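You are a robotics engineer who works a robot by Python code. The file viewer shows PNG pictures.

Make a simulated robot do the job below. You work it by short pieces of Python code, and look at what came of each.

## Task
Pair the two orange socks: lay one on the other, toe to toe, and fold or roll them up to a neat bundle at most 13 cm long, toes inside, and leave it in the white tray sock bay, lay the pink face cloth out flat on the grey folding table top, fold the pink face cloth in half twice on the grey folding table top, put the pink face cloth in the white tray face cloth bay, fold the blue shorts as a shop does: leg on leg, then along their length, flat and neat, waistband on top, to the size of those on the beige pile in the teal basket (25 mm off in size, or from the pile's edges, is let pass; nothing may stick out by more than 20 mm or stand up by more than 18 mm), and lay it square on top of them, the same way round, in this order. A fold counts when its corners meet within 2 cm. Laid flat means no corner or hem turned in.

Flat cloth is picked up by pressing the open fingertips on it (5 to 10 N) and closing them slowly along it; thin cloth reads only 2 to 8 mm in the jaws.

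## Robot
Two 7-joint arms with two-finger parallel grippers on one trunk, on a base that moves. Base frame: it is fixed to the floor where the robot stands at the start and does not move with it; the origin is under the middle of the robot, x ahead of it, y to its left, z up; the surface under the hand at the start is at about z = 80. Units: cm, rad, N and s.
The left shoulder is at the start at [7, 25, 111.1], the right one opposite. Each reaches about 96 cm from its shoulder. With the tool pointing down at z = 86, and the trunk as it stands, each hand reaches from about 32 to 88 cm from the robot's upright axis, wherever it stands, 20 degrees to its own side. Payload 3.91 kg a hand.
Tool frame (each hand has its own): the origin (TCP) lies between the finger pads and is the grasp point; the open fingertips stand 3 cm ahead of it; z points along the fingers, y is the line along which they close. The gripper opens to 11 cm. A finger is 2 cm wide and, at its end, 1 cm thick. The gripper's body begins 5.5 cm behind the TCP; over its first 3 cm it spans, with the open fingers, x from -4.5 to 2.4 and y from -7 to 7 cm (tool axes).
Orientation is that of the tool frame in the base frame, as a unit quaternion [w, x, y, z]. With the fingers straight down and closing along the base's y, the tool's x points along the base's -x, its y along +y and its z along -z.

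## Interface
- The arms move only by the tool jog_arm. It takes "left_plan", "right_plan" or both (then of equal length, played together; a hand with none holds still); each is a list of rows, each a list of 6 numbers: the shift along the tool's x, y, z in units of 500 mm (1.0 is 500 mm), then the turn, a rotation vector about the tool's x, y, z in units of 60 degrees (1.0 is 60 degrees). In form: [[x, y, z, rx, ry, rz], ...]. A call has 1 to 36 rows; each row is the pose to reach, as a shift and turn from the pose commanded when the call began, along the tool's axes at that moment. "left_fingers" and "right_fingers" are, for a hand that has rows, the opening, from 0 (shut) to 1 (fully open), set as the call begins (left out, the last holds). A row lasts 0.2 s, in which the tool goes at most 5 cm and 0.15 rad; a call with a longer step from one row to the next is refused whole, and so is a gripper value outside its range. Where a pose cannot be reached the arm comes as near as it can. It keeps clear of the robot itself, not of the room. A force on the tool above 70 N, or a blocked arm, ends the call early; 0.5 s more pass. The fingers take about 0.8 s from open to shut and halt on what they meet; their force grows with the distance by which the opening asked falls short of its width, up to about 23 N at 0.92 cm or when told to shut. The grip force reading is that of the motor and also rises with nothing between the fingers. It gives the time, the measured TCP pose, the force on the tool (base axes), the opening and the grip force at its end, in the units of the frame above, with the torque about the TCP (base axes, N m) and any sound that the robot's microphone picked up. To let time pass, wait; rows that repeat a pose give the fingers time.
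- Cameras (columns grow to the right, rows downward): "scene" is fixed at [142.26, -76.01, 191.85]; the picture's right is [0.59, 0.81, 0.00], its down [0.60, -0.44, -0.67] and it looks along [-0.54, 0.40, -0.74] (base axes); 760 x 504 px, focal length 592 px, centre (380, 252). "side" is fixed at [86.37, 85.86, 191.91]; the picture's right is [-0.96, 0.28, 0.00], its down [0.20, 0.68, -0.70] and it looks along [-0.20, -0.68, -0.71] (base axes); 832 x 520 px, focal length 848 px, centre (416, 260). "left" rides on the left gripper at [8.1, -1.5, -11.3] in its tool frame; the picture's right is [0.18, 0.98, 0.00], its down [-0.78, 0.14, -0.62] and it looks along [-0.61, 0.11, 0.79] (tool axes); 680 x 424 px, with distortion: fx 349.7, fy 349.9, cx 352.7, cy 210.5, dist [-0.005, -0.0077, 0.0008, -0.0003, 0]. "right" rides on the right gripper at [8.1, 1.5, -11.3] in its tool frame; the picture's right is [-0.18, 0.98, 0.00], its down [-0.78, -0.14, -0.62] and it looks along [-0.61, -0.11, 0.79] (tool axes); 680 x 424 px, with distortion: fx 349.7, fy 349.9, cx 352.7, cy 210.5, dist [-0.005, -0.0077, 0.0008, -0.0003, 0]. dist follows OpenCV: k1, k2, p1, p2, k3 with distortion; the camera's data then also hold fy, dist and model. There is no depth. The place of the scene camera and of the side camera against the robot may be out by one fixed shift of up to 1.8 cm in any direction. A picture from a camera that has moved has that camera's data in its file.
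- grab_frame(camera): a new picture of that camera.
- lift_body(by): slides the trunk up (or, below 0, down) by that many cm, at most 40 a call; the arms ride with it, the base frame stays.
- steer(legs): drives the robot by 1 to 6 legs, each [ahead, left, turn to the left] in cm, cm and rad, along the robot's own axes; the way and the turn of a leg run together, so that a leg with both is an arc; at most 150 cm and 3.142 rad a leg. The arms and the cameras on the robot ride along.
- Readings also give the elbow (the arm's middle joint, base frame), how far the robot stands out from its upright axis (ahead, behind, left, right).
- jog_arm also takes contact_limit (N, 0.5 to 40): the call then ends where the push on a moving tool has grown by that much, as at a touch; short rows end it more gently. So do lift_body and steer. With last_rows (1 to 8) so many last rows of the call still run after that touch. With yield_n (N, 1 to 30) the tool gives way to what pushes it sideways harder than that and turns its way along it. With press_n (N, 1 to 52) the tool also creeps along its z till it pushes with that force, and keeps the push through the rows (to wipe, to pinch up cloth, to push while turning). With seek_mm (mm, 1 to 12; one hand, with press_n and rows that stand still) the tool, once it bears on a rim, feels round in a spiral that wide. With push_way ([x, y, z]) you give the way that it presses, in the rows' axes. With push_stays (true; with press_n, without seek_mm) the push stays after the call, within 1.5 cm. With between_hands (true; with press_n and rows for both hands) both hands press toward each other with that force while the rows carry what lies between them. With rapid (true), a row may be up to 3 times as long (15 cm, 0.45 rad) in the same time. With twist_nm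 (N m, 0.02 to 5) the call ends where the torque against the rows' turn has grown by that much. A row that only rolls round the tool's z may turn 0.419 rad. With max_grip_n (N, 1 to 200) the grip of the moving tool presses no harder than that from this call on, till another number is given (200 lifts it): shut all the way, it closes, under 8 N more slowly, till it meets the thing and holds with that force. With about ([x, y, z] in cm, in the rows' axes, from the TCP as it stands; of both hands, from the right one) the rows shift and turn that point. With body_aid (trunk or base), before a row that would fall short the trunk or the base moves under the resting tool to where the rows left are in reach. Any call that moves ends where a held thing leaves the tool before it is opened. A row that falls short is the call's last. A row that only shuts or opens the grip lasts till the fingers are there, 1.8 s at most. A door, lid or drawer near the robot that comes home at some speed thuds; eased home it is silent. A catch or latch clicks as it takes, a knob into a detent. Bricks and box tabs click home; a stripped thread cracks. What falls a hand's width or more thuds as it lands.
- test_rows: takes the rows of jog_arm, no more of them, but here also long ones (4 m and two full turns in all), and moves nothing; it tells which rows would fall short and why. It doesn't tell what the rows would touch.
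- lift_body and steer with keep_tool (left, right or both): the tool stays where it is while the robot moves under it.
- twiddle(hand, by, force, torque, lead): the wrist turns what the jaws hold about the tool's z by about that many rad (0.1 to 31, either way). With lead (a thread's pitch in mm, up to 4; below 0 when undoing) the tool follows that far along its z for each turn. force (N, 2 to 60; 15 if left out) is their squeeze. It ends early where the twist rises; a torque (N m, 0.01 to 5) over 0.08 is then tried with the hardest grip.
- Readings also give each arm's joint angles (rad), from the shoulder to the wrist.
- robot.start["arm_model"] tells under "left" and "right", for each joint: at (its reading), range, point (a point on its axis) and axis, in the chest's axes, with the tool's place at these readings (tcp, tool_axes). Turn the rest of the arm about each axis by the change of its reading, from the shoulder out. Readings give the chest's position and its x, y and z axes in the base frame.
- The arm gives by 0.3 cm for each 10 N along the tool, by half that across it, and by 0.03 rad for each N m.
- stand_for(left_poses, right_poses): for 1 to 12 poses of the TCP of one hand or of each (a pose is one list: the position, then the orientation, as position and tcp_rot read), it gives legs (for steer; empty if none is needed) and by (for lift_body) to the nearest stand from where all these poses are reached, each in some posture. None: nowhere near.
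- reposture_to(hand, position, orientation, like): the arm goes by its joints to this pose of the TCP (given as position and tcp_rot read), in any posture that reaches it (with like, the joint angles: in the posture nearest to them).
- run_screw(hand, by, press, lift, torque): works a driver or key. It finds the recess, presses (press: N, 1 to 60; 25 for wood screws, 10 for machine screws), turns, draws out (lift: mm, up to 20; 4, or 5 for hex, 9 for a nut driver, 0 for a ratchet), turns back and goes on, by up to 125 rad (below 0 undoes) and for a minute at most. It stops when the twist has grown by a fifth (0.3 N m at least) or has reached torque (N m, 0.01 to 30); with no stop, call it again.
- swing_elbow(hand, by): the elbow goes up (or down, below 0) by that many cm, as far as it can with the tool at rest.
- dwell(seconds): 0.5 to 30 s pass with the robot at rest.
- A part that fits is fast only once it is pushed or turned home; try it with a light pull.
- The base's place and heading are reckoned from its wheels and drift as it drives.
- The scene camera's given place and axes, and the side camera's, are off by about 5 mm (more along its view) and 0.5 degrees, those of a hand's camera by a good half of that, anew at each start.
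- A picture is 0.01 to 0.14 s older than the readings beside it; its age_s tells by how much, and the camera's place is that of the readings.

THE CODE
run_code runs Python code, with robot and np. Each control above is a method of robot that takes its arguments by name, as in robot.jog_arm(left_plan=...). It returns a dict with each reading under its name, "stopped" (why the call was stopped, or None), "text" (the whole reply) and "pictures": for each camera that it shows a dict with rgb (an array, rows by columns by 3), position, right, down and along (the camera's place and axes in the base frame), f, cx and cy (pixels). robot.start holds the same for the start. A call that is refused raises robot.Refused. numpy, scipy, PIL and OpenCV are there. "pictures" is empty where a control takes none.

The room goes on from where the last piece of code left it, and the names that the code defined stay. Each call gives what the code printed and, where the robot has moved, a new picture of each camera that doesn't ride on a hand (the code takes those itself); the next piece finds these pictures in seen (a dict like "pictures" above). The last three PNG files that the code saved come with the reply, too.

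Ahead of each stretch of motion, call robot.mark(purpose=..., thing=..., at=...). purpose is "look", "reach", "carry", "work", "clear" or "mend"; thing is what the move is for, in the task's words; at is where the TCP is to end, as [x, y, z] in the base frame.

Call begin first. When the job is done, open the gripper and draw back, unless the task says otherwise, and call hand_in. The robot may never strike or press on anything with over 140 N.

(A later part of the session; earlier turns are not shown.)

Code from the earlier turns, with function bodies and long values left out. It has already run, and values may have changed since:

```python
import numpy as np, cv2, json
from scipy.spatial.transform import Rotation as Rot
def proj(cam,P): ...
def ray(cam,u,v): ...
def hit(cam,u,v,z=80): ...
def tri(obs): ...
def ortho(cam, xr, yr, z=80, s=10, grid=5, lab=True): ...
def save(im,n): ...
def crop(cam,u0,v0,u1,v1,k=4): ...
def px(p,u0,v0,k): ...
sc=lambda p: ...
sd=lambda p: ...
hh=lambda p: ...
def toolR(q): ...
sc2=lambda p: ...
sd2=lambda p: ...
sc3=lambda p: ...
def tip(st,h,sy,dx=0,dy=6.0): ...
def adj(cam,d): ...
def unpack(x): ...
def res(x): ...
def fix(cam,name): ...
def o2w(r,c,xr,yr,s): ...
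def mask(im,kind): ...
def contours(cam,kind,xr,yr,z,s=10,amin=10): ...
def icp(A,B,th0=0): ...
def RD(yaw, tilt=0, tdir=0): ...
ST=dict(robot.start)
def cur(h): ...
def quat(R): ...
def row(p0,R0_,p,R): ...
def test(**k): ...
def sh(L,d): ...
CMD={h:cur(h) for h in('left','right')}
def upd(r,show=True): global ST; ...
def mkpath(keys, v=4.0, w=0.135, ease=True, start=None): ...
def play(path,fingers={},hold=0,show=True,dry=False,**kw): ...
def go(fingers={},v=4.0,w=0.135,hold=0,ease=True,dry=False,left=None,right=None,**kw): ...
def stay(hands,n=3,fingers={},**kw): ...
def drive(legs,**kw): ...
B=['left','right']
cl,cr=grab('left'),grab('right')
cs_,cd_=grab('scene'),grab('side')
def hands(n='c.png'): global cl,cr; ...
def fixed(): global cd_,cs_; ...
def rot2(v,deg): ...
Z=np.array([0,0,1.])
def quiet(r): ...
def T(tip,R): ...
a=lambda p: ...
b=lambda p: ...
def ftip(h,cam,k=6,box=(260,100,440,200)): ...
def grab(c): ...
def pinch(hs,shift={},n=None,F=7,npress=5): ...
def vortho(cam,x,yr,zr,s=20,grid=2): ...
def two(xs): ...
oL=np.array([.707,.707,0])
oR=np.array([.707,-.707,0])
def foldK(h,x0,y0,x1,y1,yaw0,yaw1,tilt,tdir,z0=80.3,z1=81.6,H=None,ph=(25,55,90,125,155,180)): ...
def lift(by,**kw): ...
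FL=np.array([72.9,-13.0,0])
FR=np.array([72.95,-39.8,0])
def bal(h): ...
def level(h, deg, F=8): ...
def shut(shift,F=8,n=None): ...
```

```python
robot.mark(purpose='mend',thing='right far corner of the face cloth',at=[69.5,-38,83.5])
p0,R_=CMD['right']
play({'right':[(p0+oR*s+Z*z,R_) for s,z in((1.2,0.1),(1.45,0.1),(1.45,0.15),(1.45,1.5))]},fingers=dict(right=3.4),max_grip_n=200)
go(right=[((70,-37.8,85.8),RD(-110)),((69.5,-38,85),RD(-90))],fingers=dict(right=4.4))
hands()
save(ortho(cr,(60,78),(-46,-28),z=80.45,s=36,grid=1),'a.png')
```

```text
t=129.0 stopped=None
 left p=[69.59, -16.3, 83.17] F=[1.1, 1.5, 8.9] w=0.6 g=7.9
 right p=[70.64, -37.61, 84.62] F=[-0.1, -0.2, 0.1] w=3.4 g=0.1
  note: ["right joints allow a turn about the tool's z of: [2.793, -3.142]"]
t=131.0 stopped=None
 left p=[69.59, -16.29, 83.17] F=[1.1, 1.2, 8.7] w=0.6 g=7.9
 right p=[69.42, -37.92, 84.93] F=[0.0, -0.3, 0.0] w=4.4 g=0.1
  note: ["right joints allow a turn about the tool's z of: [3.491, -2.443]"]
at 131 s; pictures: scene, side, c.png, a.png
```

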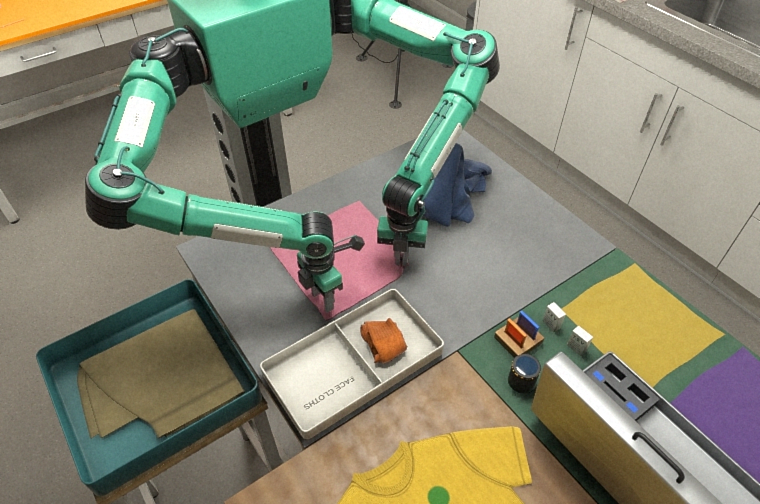

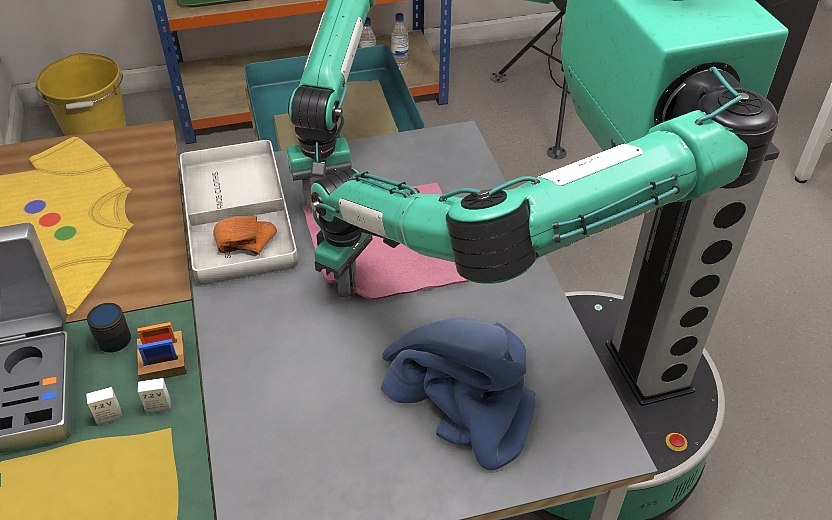

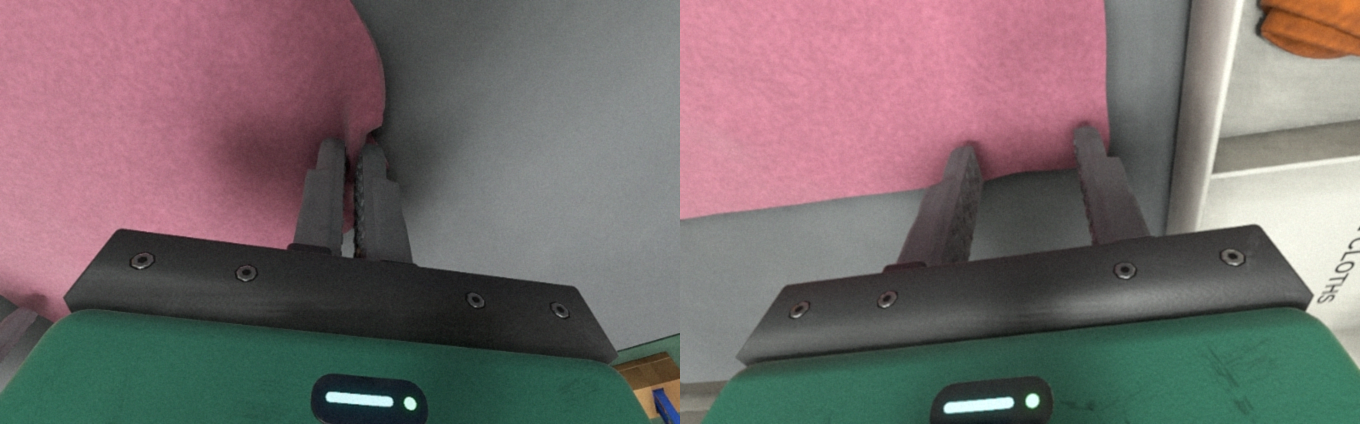

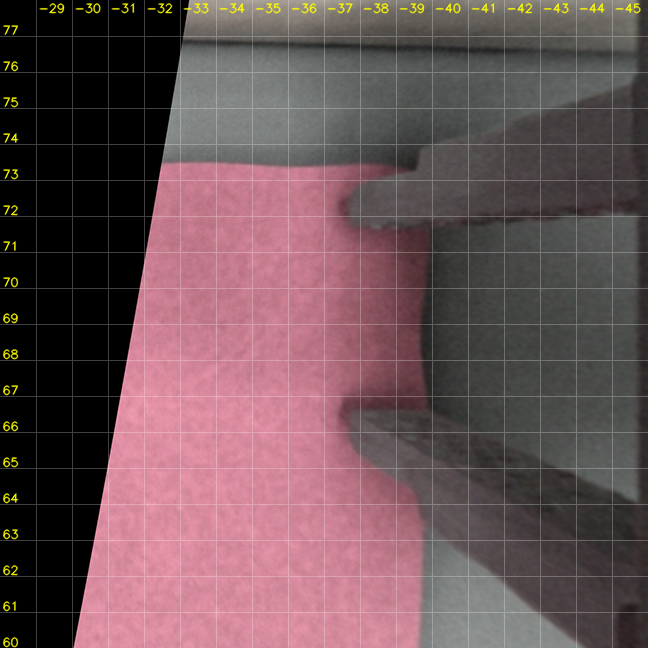

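```python
go(right=[((70.0,-38.2,83.75),RD(-90,0.5,180))],v=1)
stay(['right'],4,press_n=8,push_stays=True)
b=bal('right'); print(b)
if abs(b[0][1])>1.3:
    play({'right':[level('right',-np.sign(b[0][1])*0.8)]*3},press_n=8,push_stays=True); print(bal('right'))
X=np.array([1.,0,0]);Y=np.array([0,1.,0])
shut(dict(right=-X*1.9))
hands()
save(np.hstack([crop(cl,240,60,460,240,3),crop(cr,240,60,460,240,3)]),'a.png')
```

```text
t=131.9 stopped=None
 left p=[69.59, -16.3, 83.17] F=[1.1, 1.4, 8.9] w=0.6 g=7.8
 right p=[69.88, -38.23, 83.64] F=[-0.1, 0.3, 0.8] w=4.4 g=0.2
  note: ["right joints allow a turn about the tool's z of: [3.491, -2.443]"]
t=132.9 stopped=None
 left p=[69.57, -16.3, 83.17] F=[1.8, 0.9, 8.3] w=0.6 g=7.7
 right p=[69.86, -38.18, 83.49] F=[-1.7, -1.8, 8.7] w=4.4 g=0.1
  note: ["right joints allow a turn about the tool's z of: [3.491, -2.443]"]
(array([0.86, 1.3 ]), array([ 1.  ,  0.  , -0.01]))
t=136.2 stopped=None
 left p=[69.57, -16.3, 83.17] F=[1.1, 0.5, 8.2] w=0.6 g=7.6
 right p=[68.04, -38.1, 83.48] F=[2.2, 0.2, 7.1] w=0.47 g=16.0
  note: ["right joints allow a turn about the tool's z of: [3.491, -2.443]"]
at 136 s; pictures: scene, side, c.png, a.png
```

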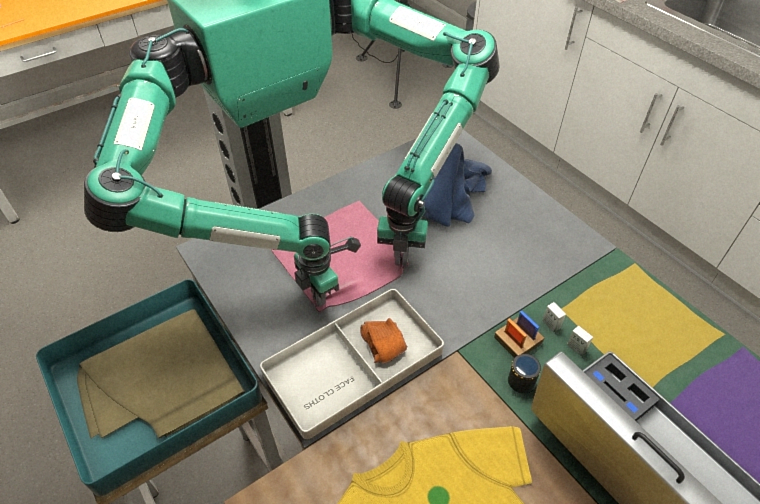

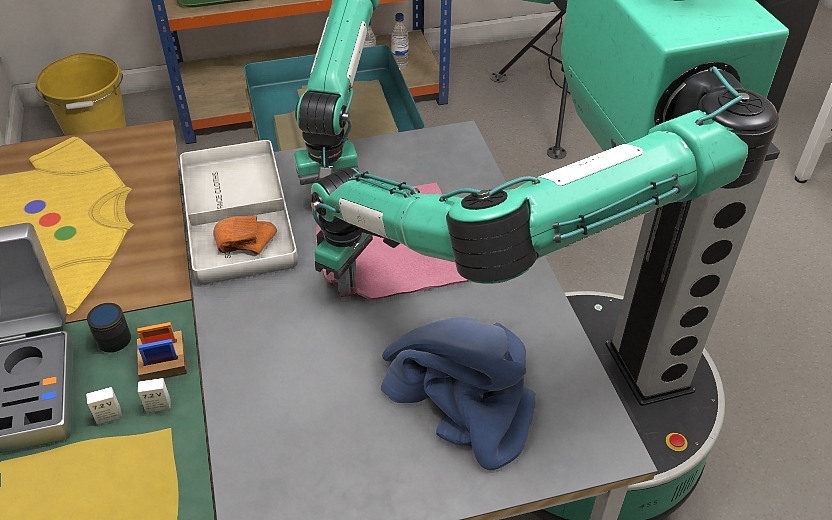

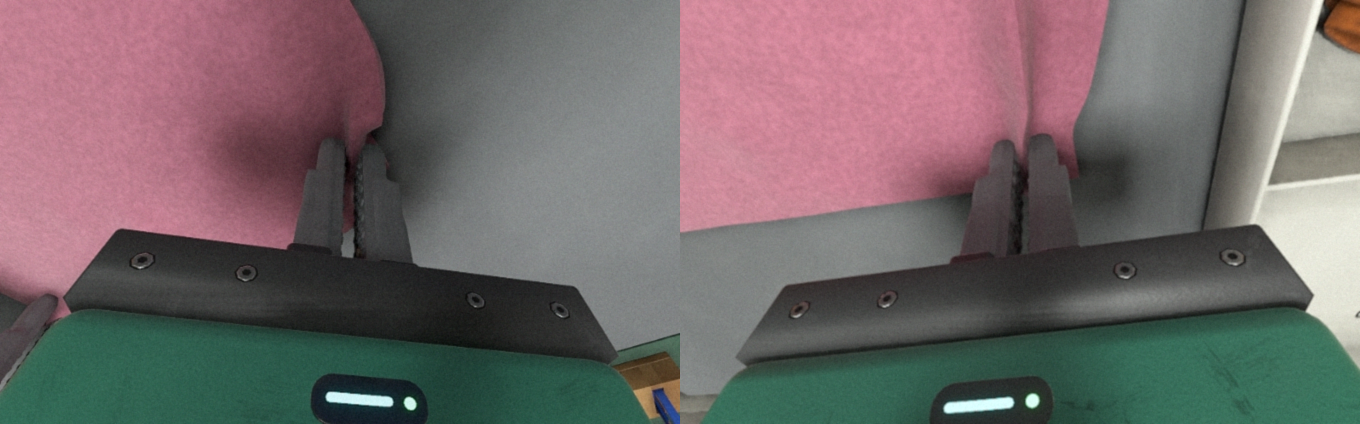

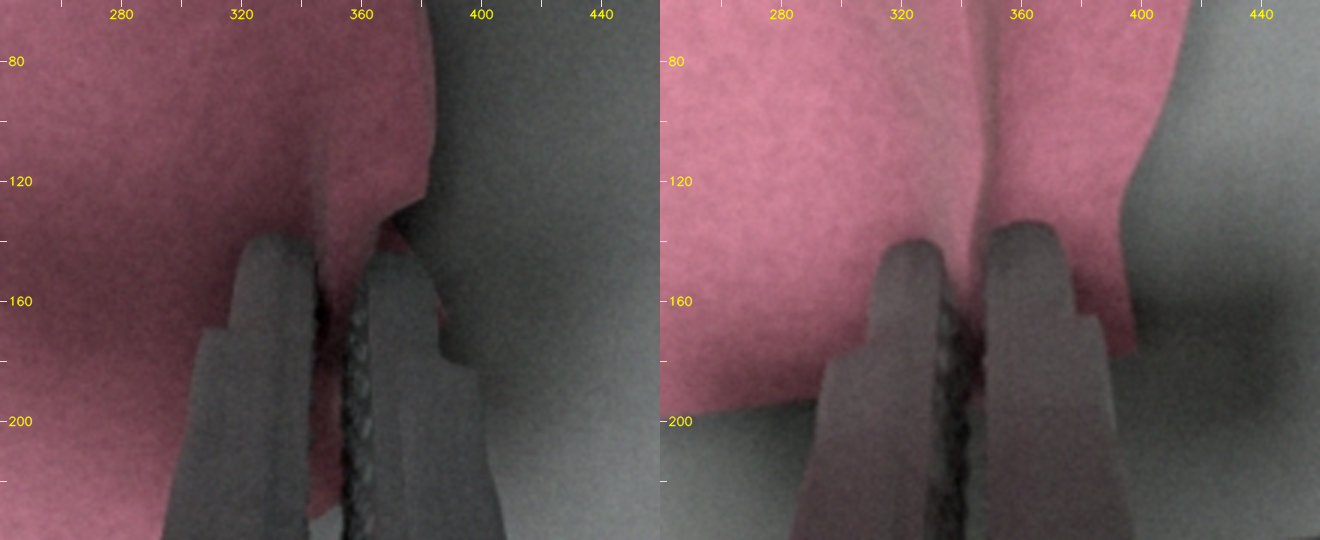

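```python
robot.mark(purpose='work',thing='first fold of the pink face cloth',at=[49.5,-37.7,84.5])
K=dict(left=foldK('left',69.5,-16.3,48.6,-15.5,-45,-135,30,0,z0=80.2,z1=81.7),right=foldK('right',68.0,-38.1,50.7,-37.7,-90,-90,30,0,z0=80.5,z1=82.0,H=7.6))
r=go(**K,dry=True,v=2.2,w=0.12)
if 'every row' in r['text']:
    go(**K,v=2.2,w=0.12,fingers=dict(left=0,right=0),max_grip_n=200)
    hands();fixed()
    save(np.hstack([ortho(cl,(40,64),(-30,-6),z=80.3,s=28,grid=1),ortho(cr,(40,64),(-48,-24),z=80.5,s=28,grid=1)]),'a.png')
```

```text
17 rows: every row is in reach
t=140.6 stopped=None
 left p=[46.98, -15.57, 84.23] F=[0.2, -1.2, 2.0] w=0.47 g=22.9
 right p=[49.23, -37.83, 84.34] F=[-0.2, 1.4, 0.6] w=0.45 g=15.1
  note: ["left joints allow a turn about the tool's z of: [3.491, -4.887]", "right joints allow a turn about the tool's z of: [3.316, -3.665]"]
at 141 s; pictures: scene, side, c.png, a.png
```

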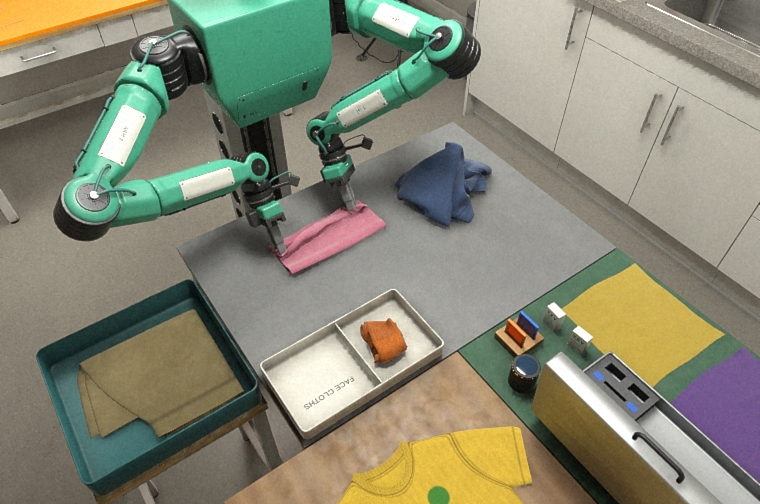

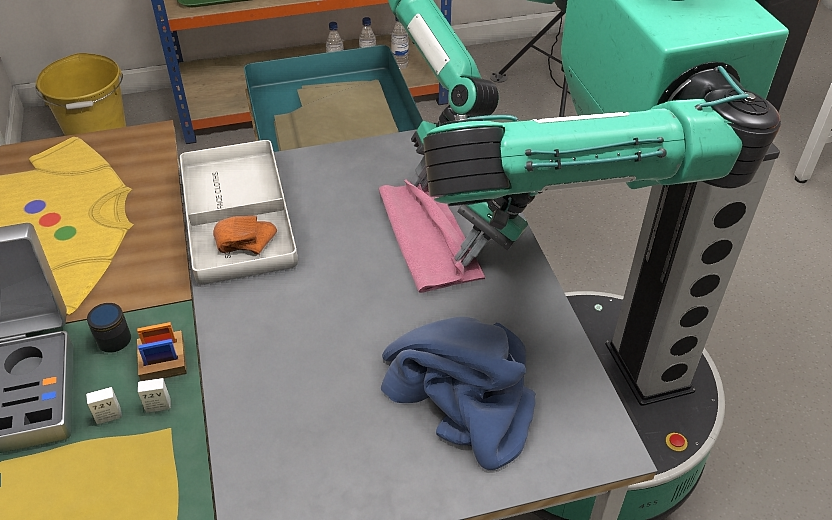

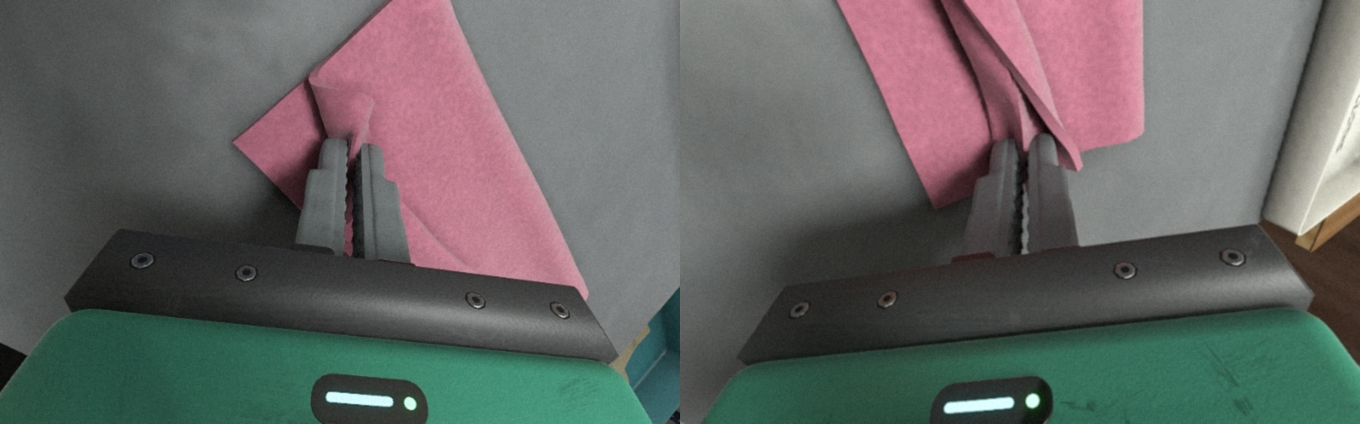

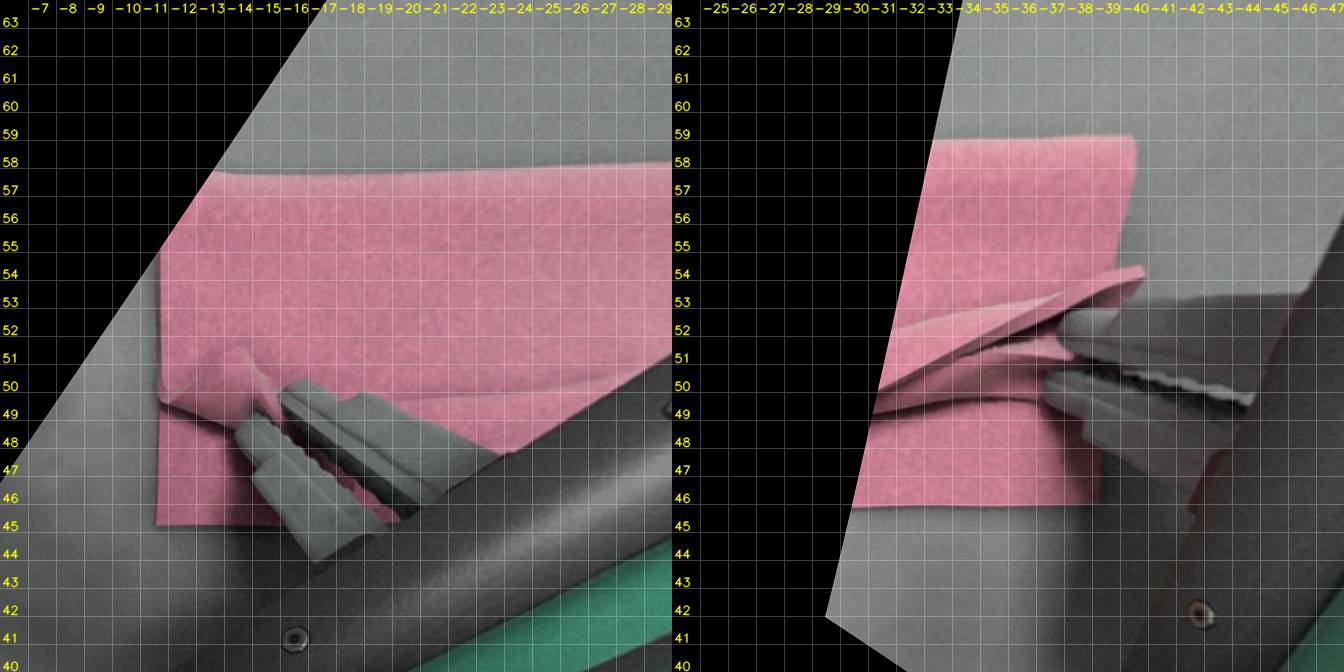

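```python
robot.mark(purpose='clear',thing='pink face cloth, folded once',at=[48,-37.7,90])
play({h:[(CMD[h][0]-X*a+Z*z,CMD[h][1]) for a,z in((0,0.8),(0.5,1.6),(1.3,2.8),(1.8,4.4),(1.8,5.5))] for h in B},fingers=dict(left=2.2,right=2.2))
hands();fixed()
save(np.hstack([ortho(cl,(40,64),(-30,-6),z=80.4,s=28,grid=1),ortho(cr,(40,64),(-48,-24),z=80.6,s=28,grid=1)]),'a.png')
save(np.hstack([ortho(cs_,(40,64),(-46,-6),z=80.5,s=18,grid=2),ortho(cd_,(40,64),(-46,-6),z=80.5,s=18,grid=2)]),'b.png')
```

```text
t=141.8 stopped=None
 left p=[45.73, -15.5, 86.96] F=[-0.2, -0.2, 0.2] w=2.17 g=0.0
 right p=[48.69, -37.83, 86.16] F=[0.7, -0.2, -0.5] w=2.15 g=0.1
  note: ['right hand out of reach, approached as far as the arm can: row 3 (row 3: joint 4 at its end (1 is at the shoulder); short by 1.2 cm and 0.0 rad)', "left joints allow a turn about the tool's z of: [1.571, -3.665]", "right joints allow a turn about the tool's z of: [3.316, -3.665]"]
at 142 s; pictures: scene, side, c.png, a.png, b.png
```

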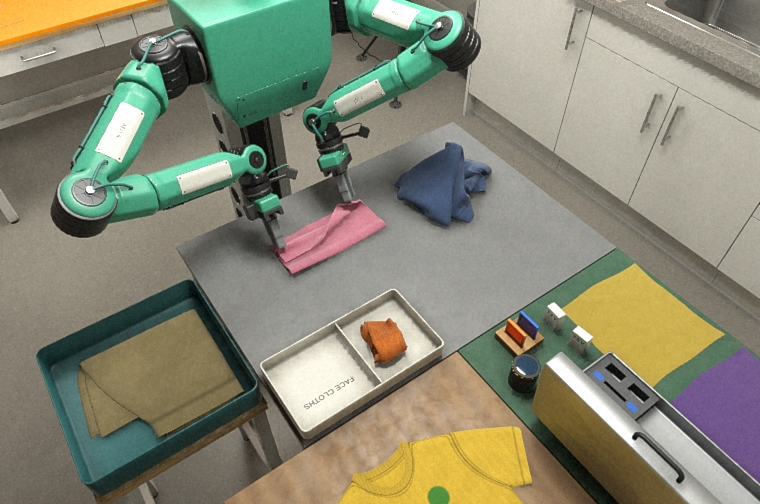

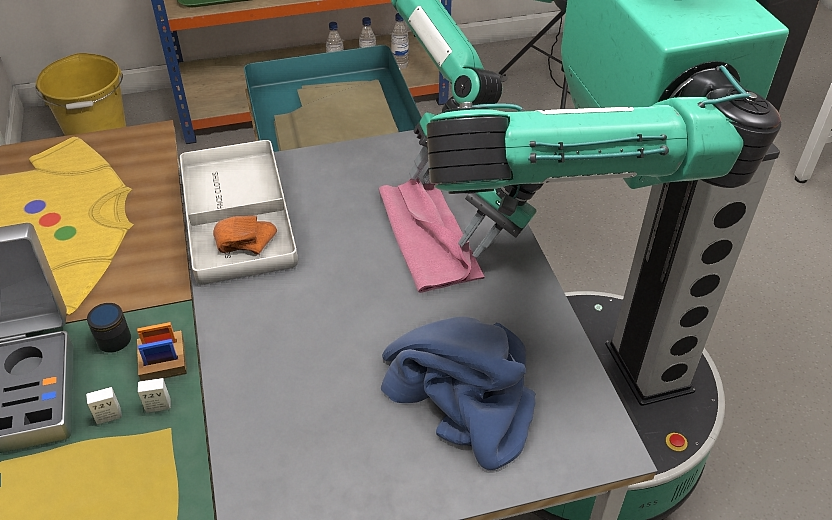

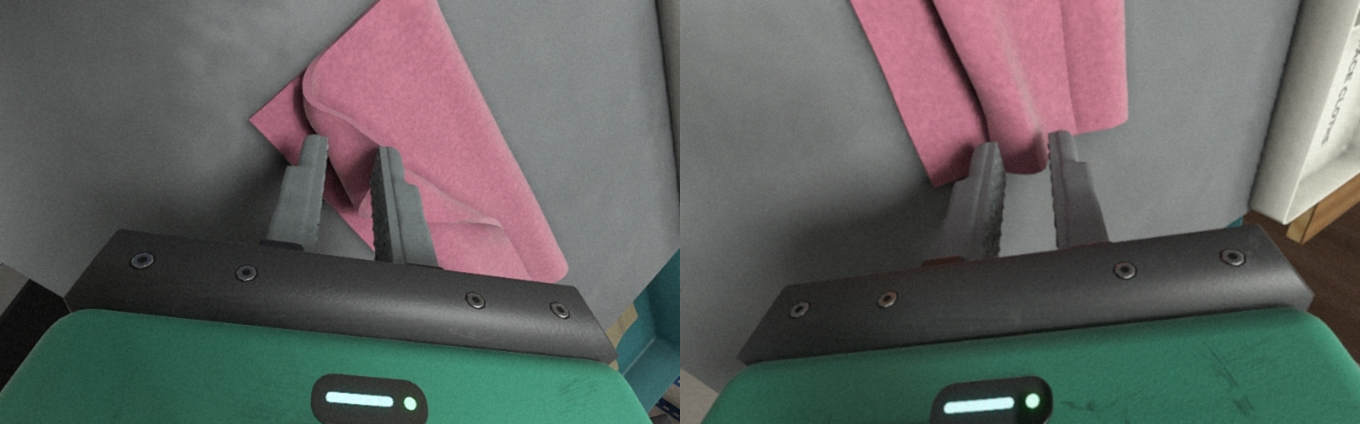

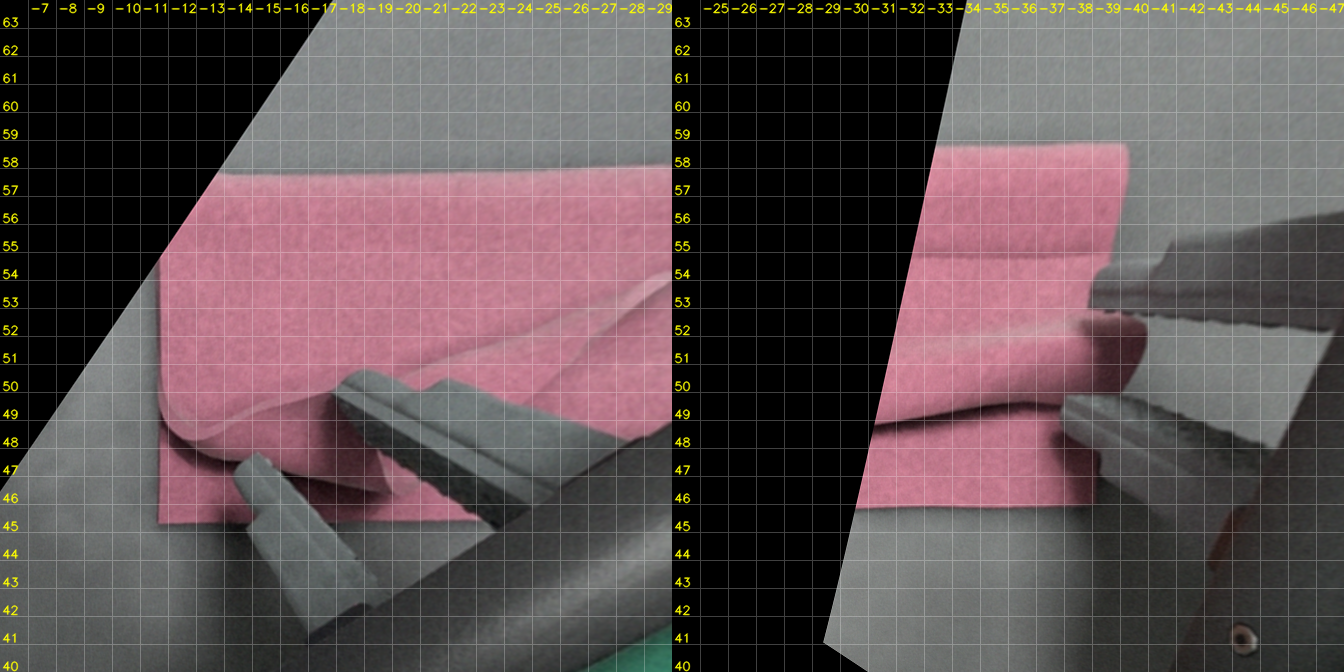

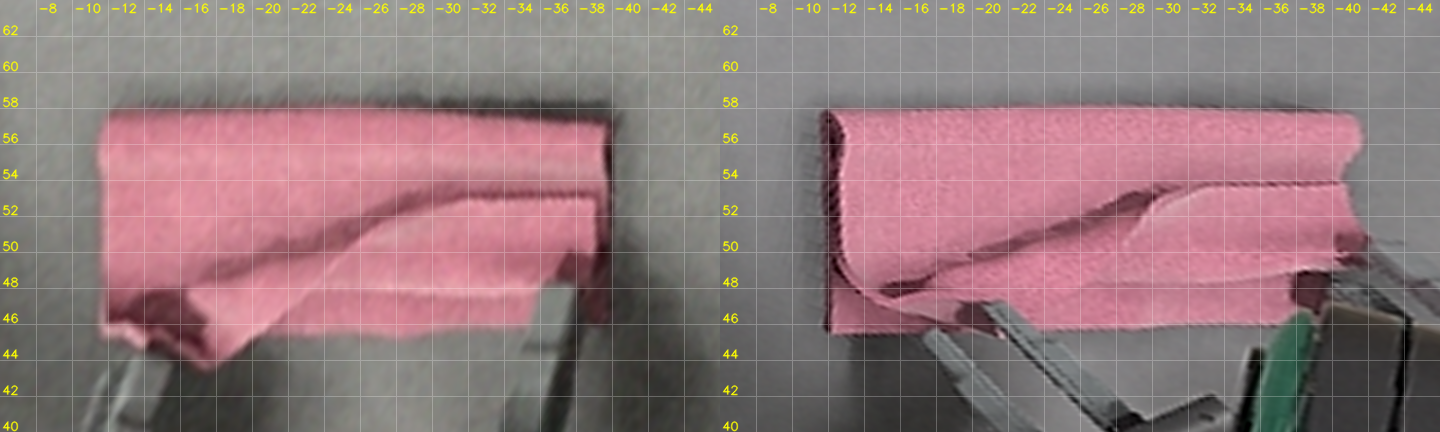

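```python
save(np.vstack([crop(cs_,265,195,395,280,10),]),'a.png')
save(np.hstack([crop(cl,230,20,580,300,3),cv2.resize(crop(cd_,370,170,500,300,7),(840,840))]),'b.png')
save(crop(cr,160,0,470,210,4),'c.png')
print(cl['position'],cr['position'])
```

```text
[44.17549547 -8.80123807 99.17737362] [ 44.42302071 -30.04098019  96.9146818 ]
at 142 s; pictures: a.png, b.png, c.png
```

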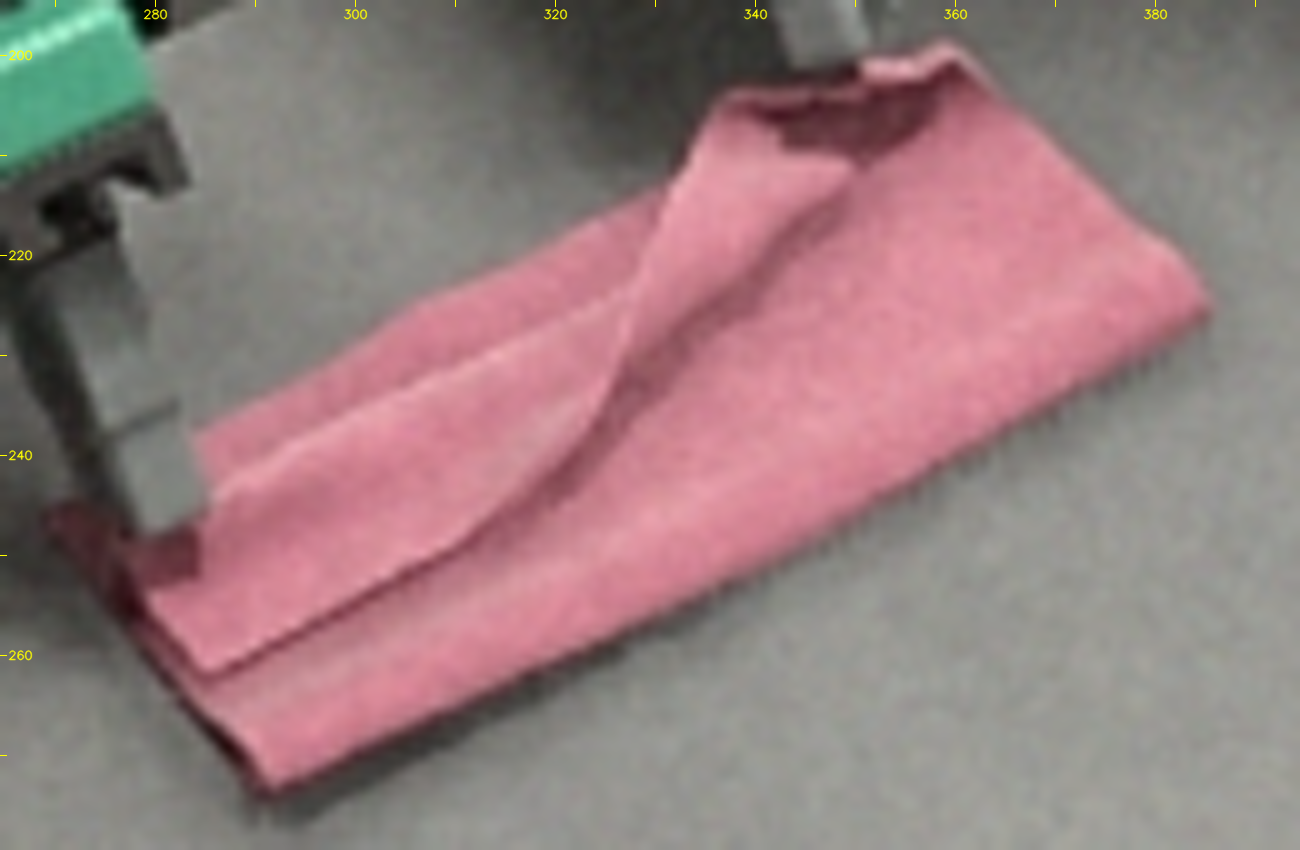

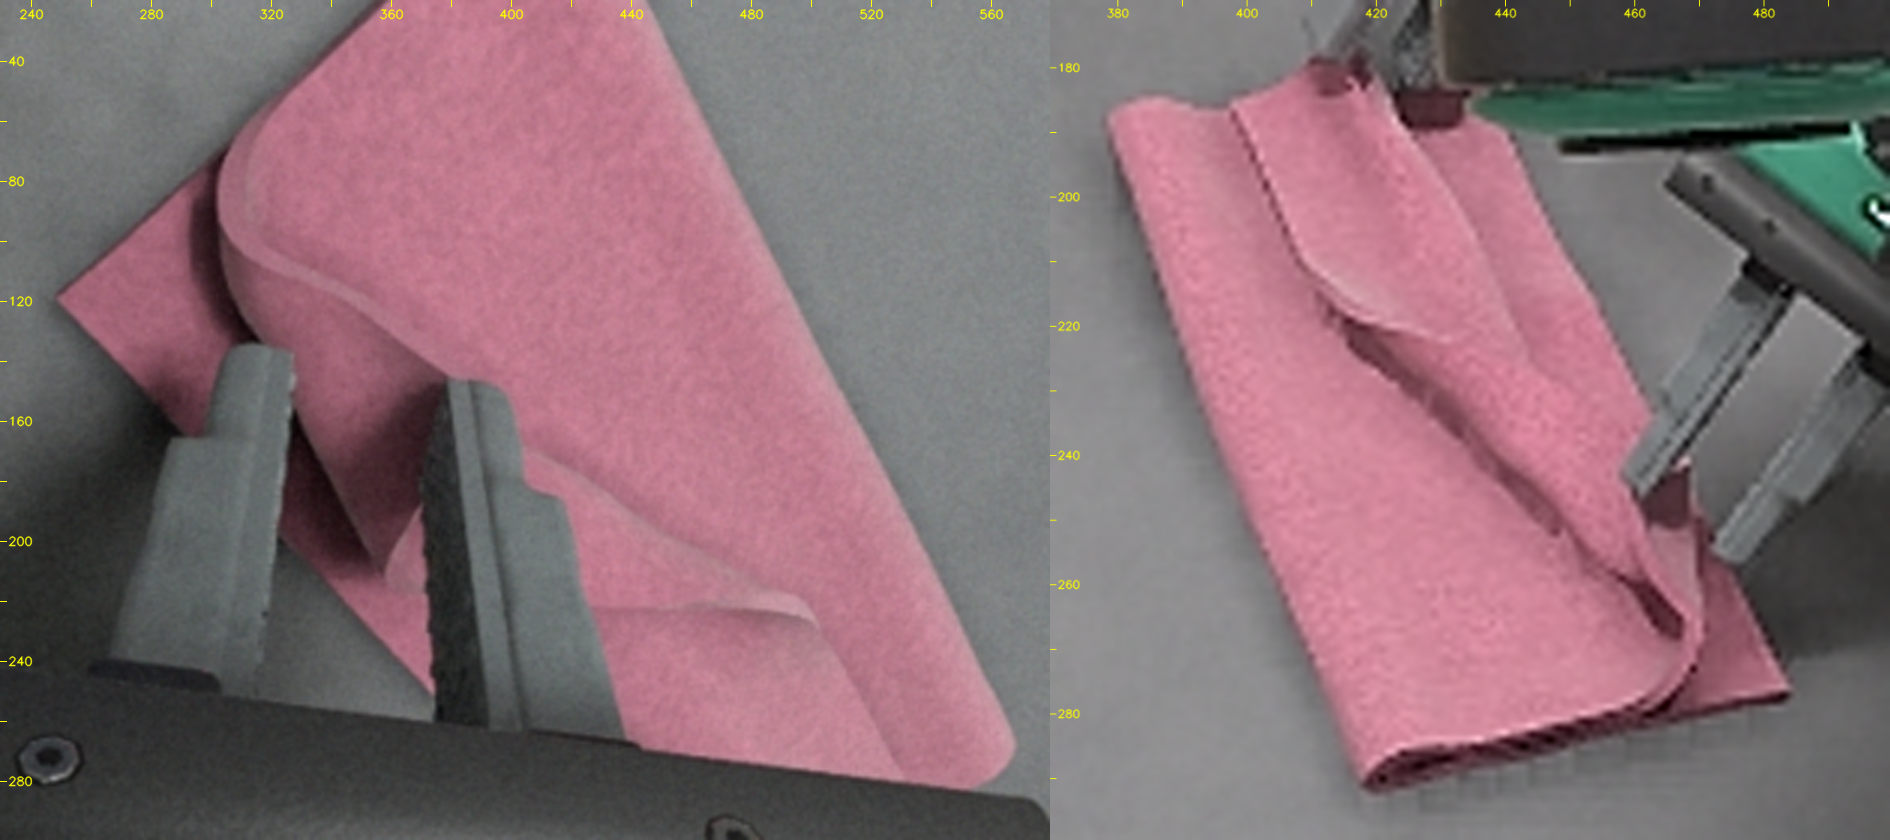

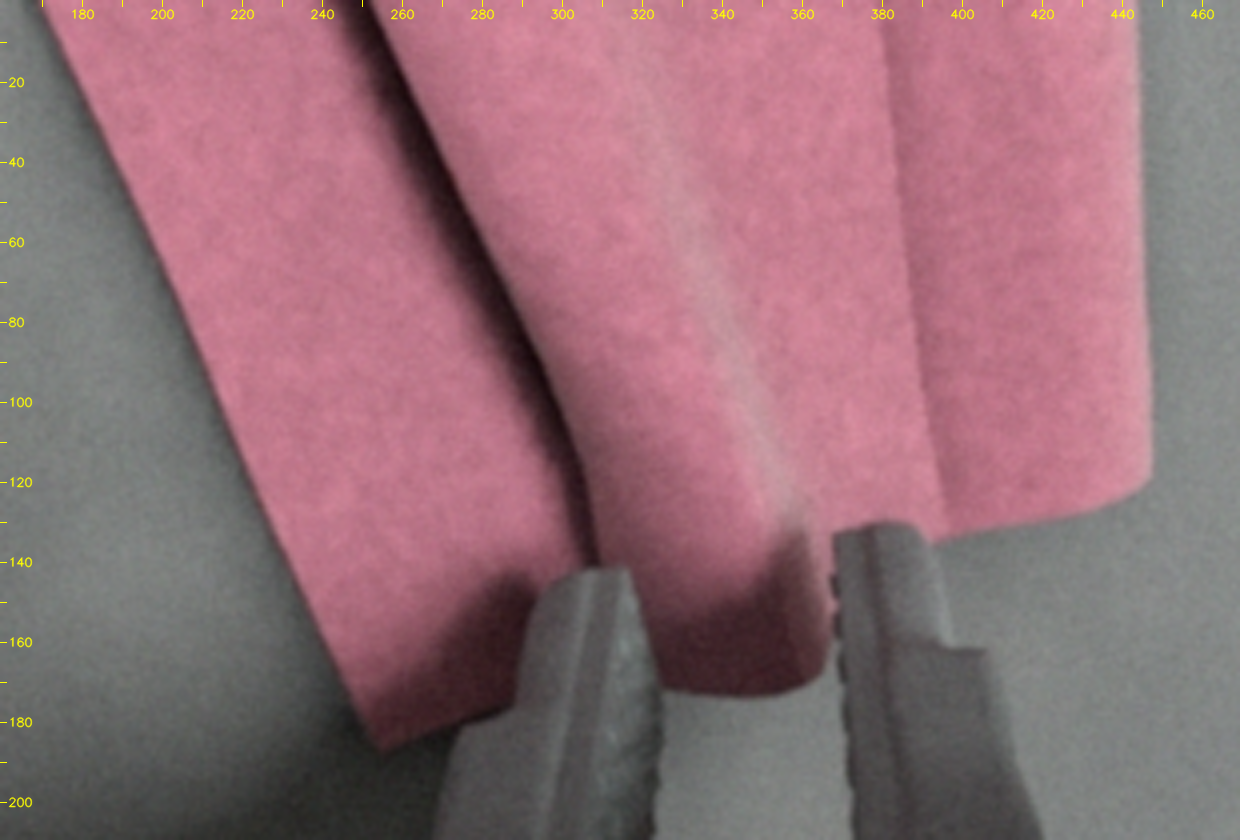

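```python
print(tri([(cs_,349.5,211.3),(cd_,460.5,260)]))
robot.mark(purpose='mend',thing='first fold of the pink face cloth',at=[51.1,-27.5,83.6])
K=dict(left=[((49,-13,91),RD(-115,12,0)),((53,-8,93),RD(-95)),((55,-6,93),RD(-90))],right=[((51,-37,89),RD(-90,15,0)),((51.2,-30,88.5),RD(-90,2,0)),((51.1,-27.5,86.2),RD(-90,2,0))])
r=go(**K,dry=True)
if 'every row' in r['text']:
    go(**K,fingers=dict(right=7.6,left=2.2),v=3)
    hands();fixed()
    save(np.hstack([ortho(cl,(40,64),(-32,-8),z=80.6,s=28,grid=1),ortho(cr,(40,64),(-44,-20),z=80.8,s=28,grid=1)]),'a.png')
```

```text
(array([ 48.3387624 , -16.80745854,  81.02796402]), [0.07, 0.07])
9 rows: every row is in reach
t=144.7 stopped=None
 left p=[54.97, -6.02, 93.04] F=[0.0, -0.1, 0.2] w=2.17 g=0.0
 right p=[50.99, -27.4, 86.16] F=[0.1, -0.3, -0.1] w=7.65 g=0.0
  note: ["left joints allow a turn about the tool's z of: [2.793, -3.142]", "right joints allow a turn about the tool's z of: [2.967, -3.142]"]
at 145 s; pictures: scene, side, c.png, a.png
```

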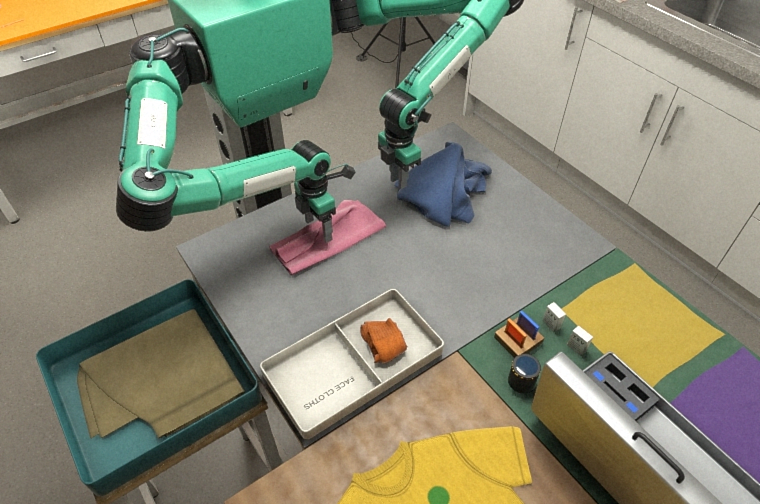

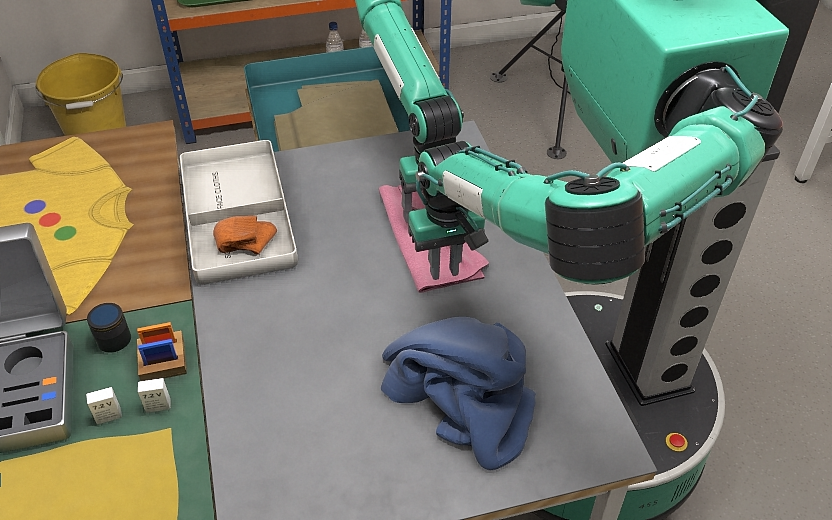

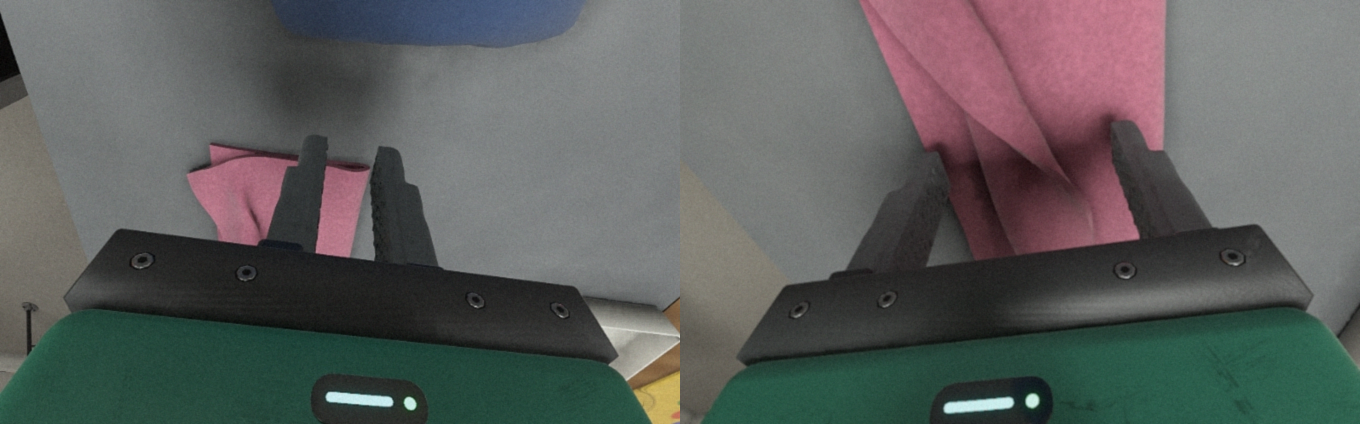

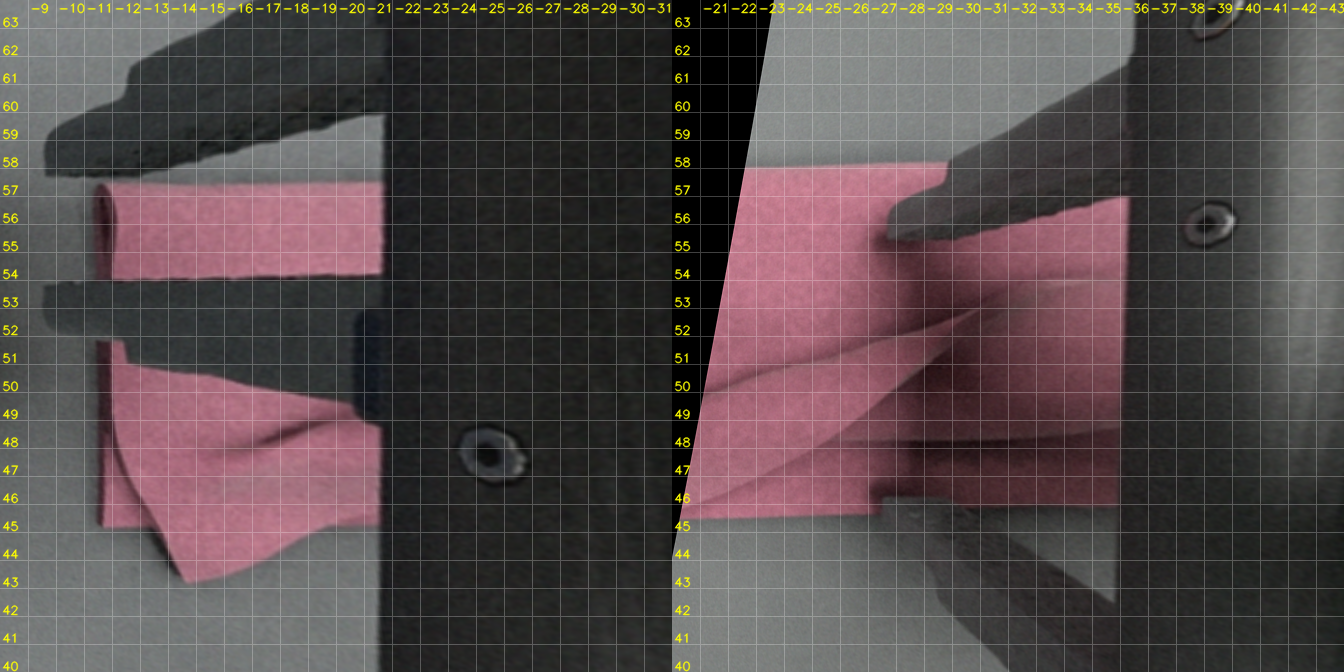

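```python
go(right=[((51.05,-27.5,84.0),RD(-90,1.8,0))],v=1.2)
stay(['right'],5,press_n=4,push_stays=True)
print(bal('right'))
hands()
```

```text
t=145.8 stopped=None
 left p=[54.96, -6.03, 93.04] F=[-0.1, -0.2, 0.0] w=2.17 g=0.0
 right p=[50.9, -27.49, 83.95] F=[0.2, -0.4, 0.0] w=7.65 g=0.1
  note: ["right joints allow a turn about the tool's z of: [3.316, -3.142]"]
t=147.0 stopped=None
 left p=[54.96, -6.03, 93.04] F=[0.0, 0.0, 0.0] w=2.17 g=0.0
 right p=[50.92, -27.49, 83.67] F=[0.9, -0.9, 4.5] w=7.62 g=0.1
  note: ["right joints allow a turn about the tool's z of: [3.316, -3.316]"]
(array([ 1.72, -0.03]), array([1.  , 0.  , 0.03]))
at 147 s; pictures: scene, side, c.png
```

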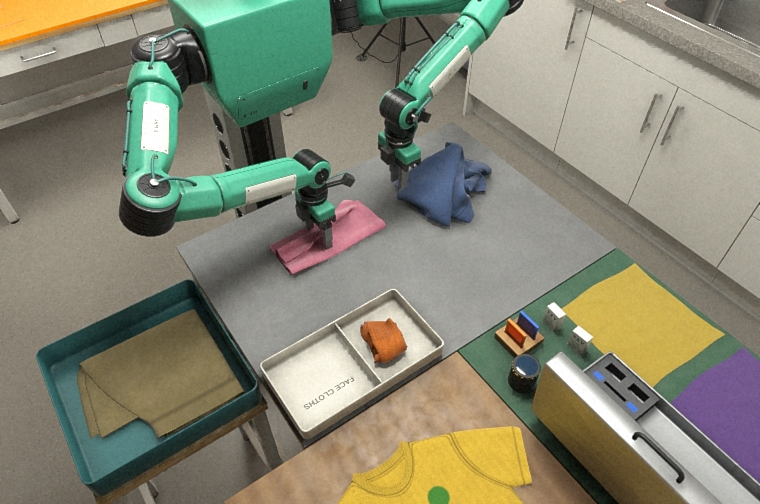

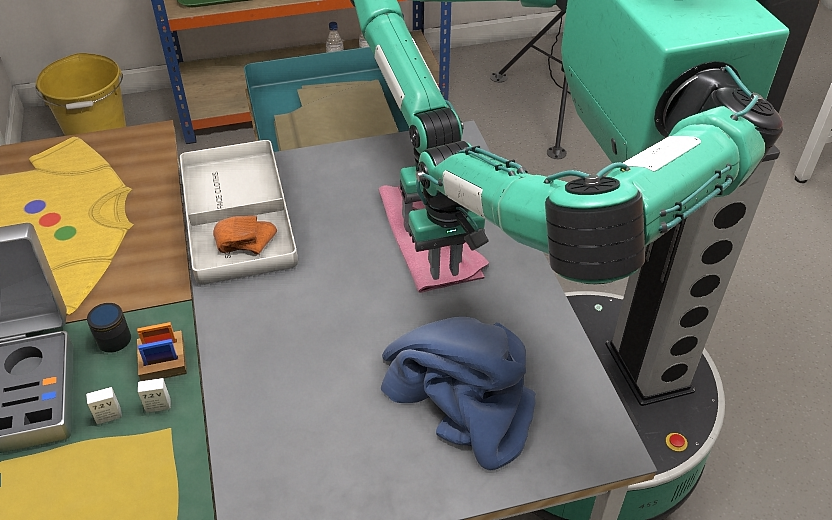

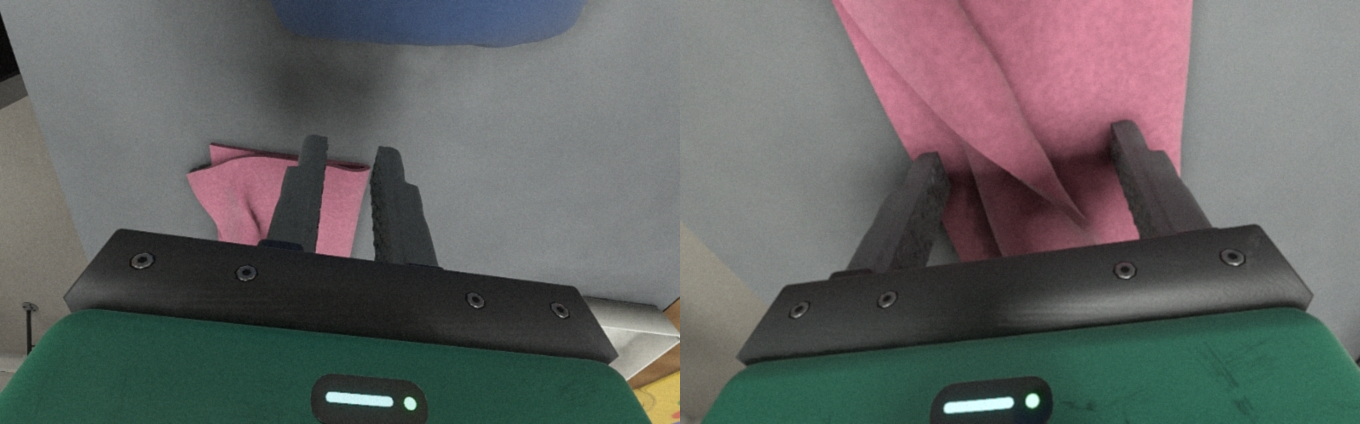

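```python
play({'right':[level('right',-0.45)]*2},press_n=4,push_stays=True); print(bal('right'))
stay(['right'],3,fingers=dict(right=10.2),press_n=4); print(bal('right'))
hands();fixed()
save(np.hstack([ortho(cl,(40,64),(-32,-8),z=80.6,s=28,grid=1),ortho(cs_,(40,64),(-44,-8),z=80.6,s=28,grid=1)]),'a.png')
```

```text
t=147.6 stopped=None
 left p=[54.96, -5.96, 93.02] F=[-0.2, -0.3, 0.1] w=2.17 g=0.1
 right p=[50.92, -27.49, 83.68] F=[0.6, -1.0, 4.2] w=7.62 g=0.1
  note: ["right joints allow a turn about the tool's z of: [3.316, -3.316]"]
(array([1.43, 0.66]), array([1.  , 0.  , 0.03]))
t=148.6 stopped=None
 left p=[54.96, -5.97, 93.04] F=[-0.1, -0.1, 0.1] w=2.17 g=0.0
 right p=[50.92, -27.49, 83.66] F=[-0.2, -1.2, 3.9] w=10.18 g=0.1
  note: ["right joints allow a turn about the tool's z of: [3.316, -3.316]"]
(array([1.96, 0.31]), array([1.  , 0.  , 0.04]))
at 149 s; pictures: scene, side, c.png, a.png
```

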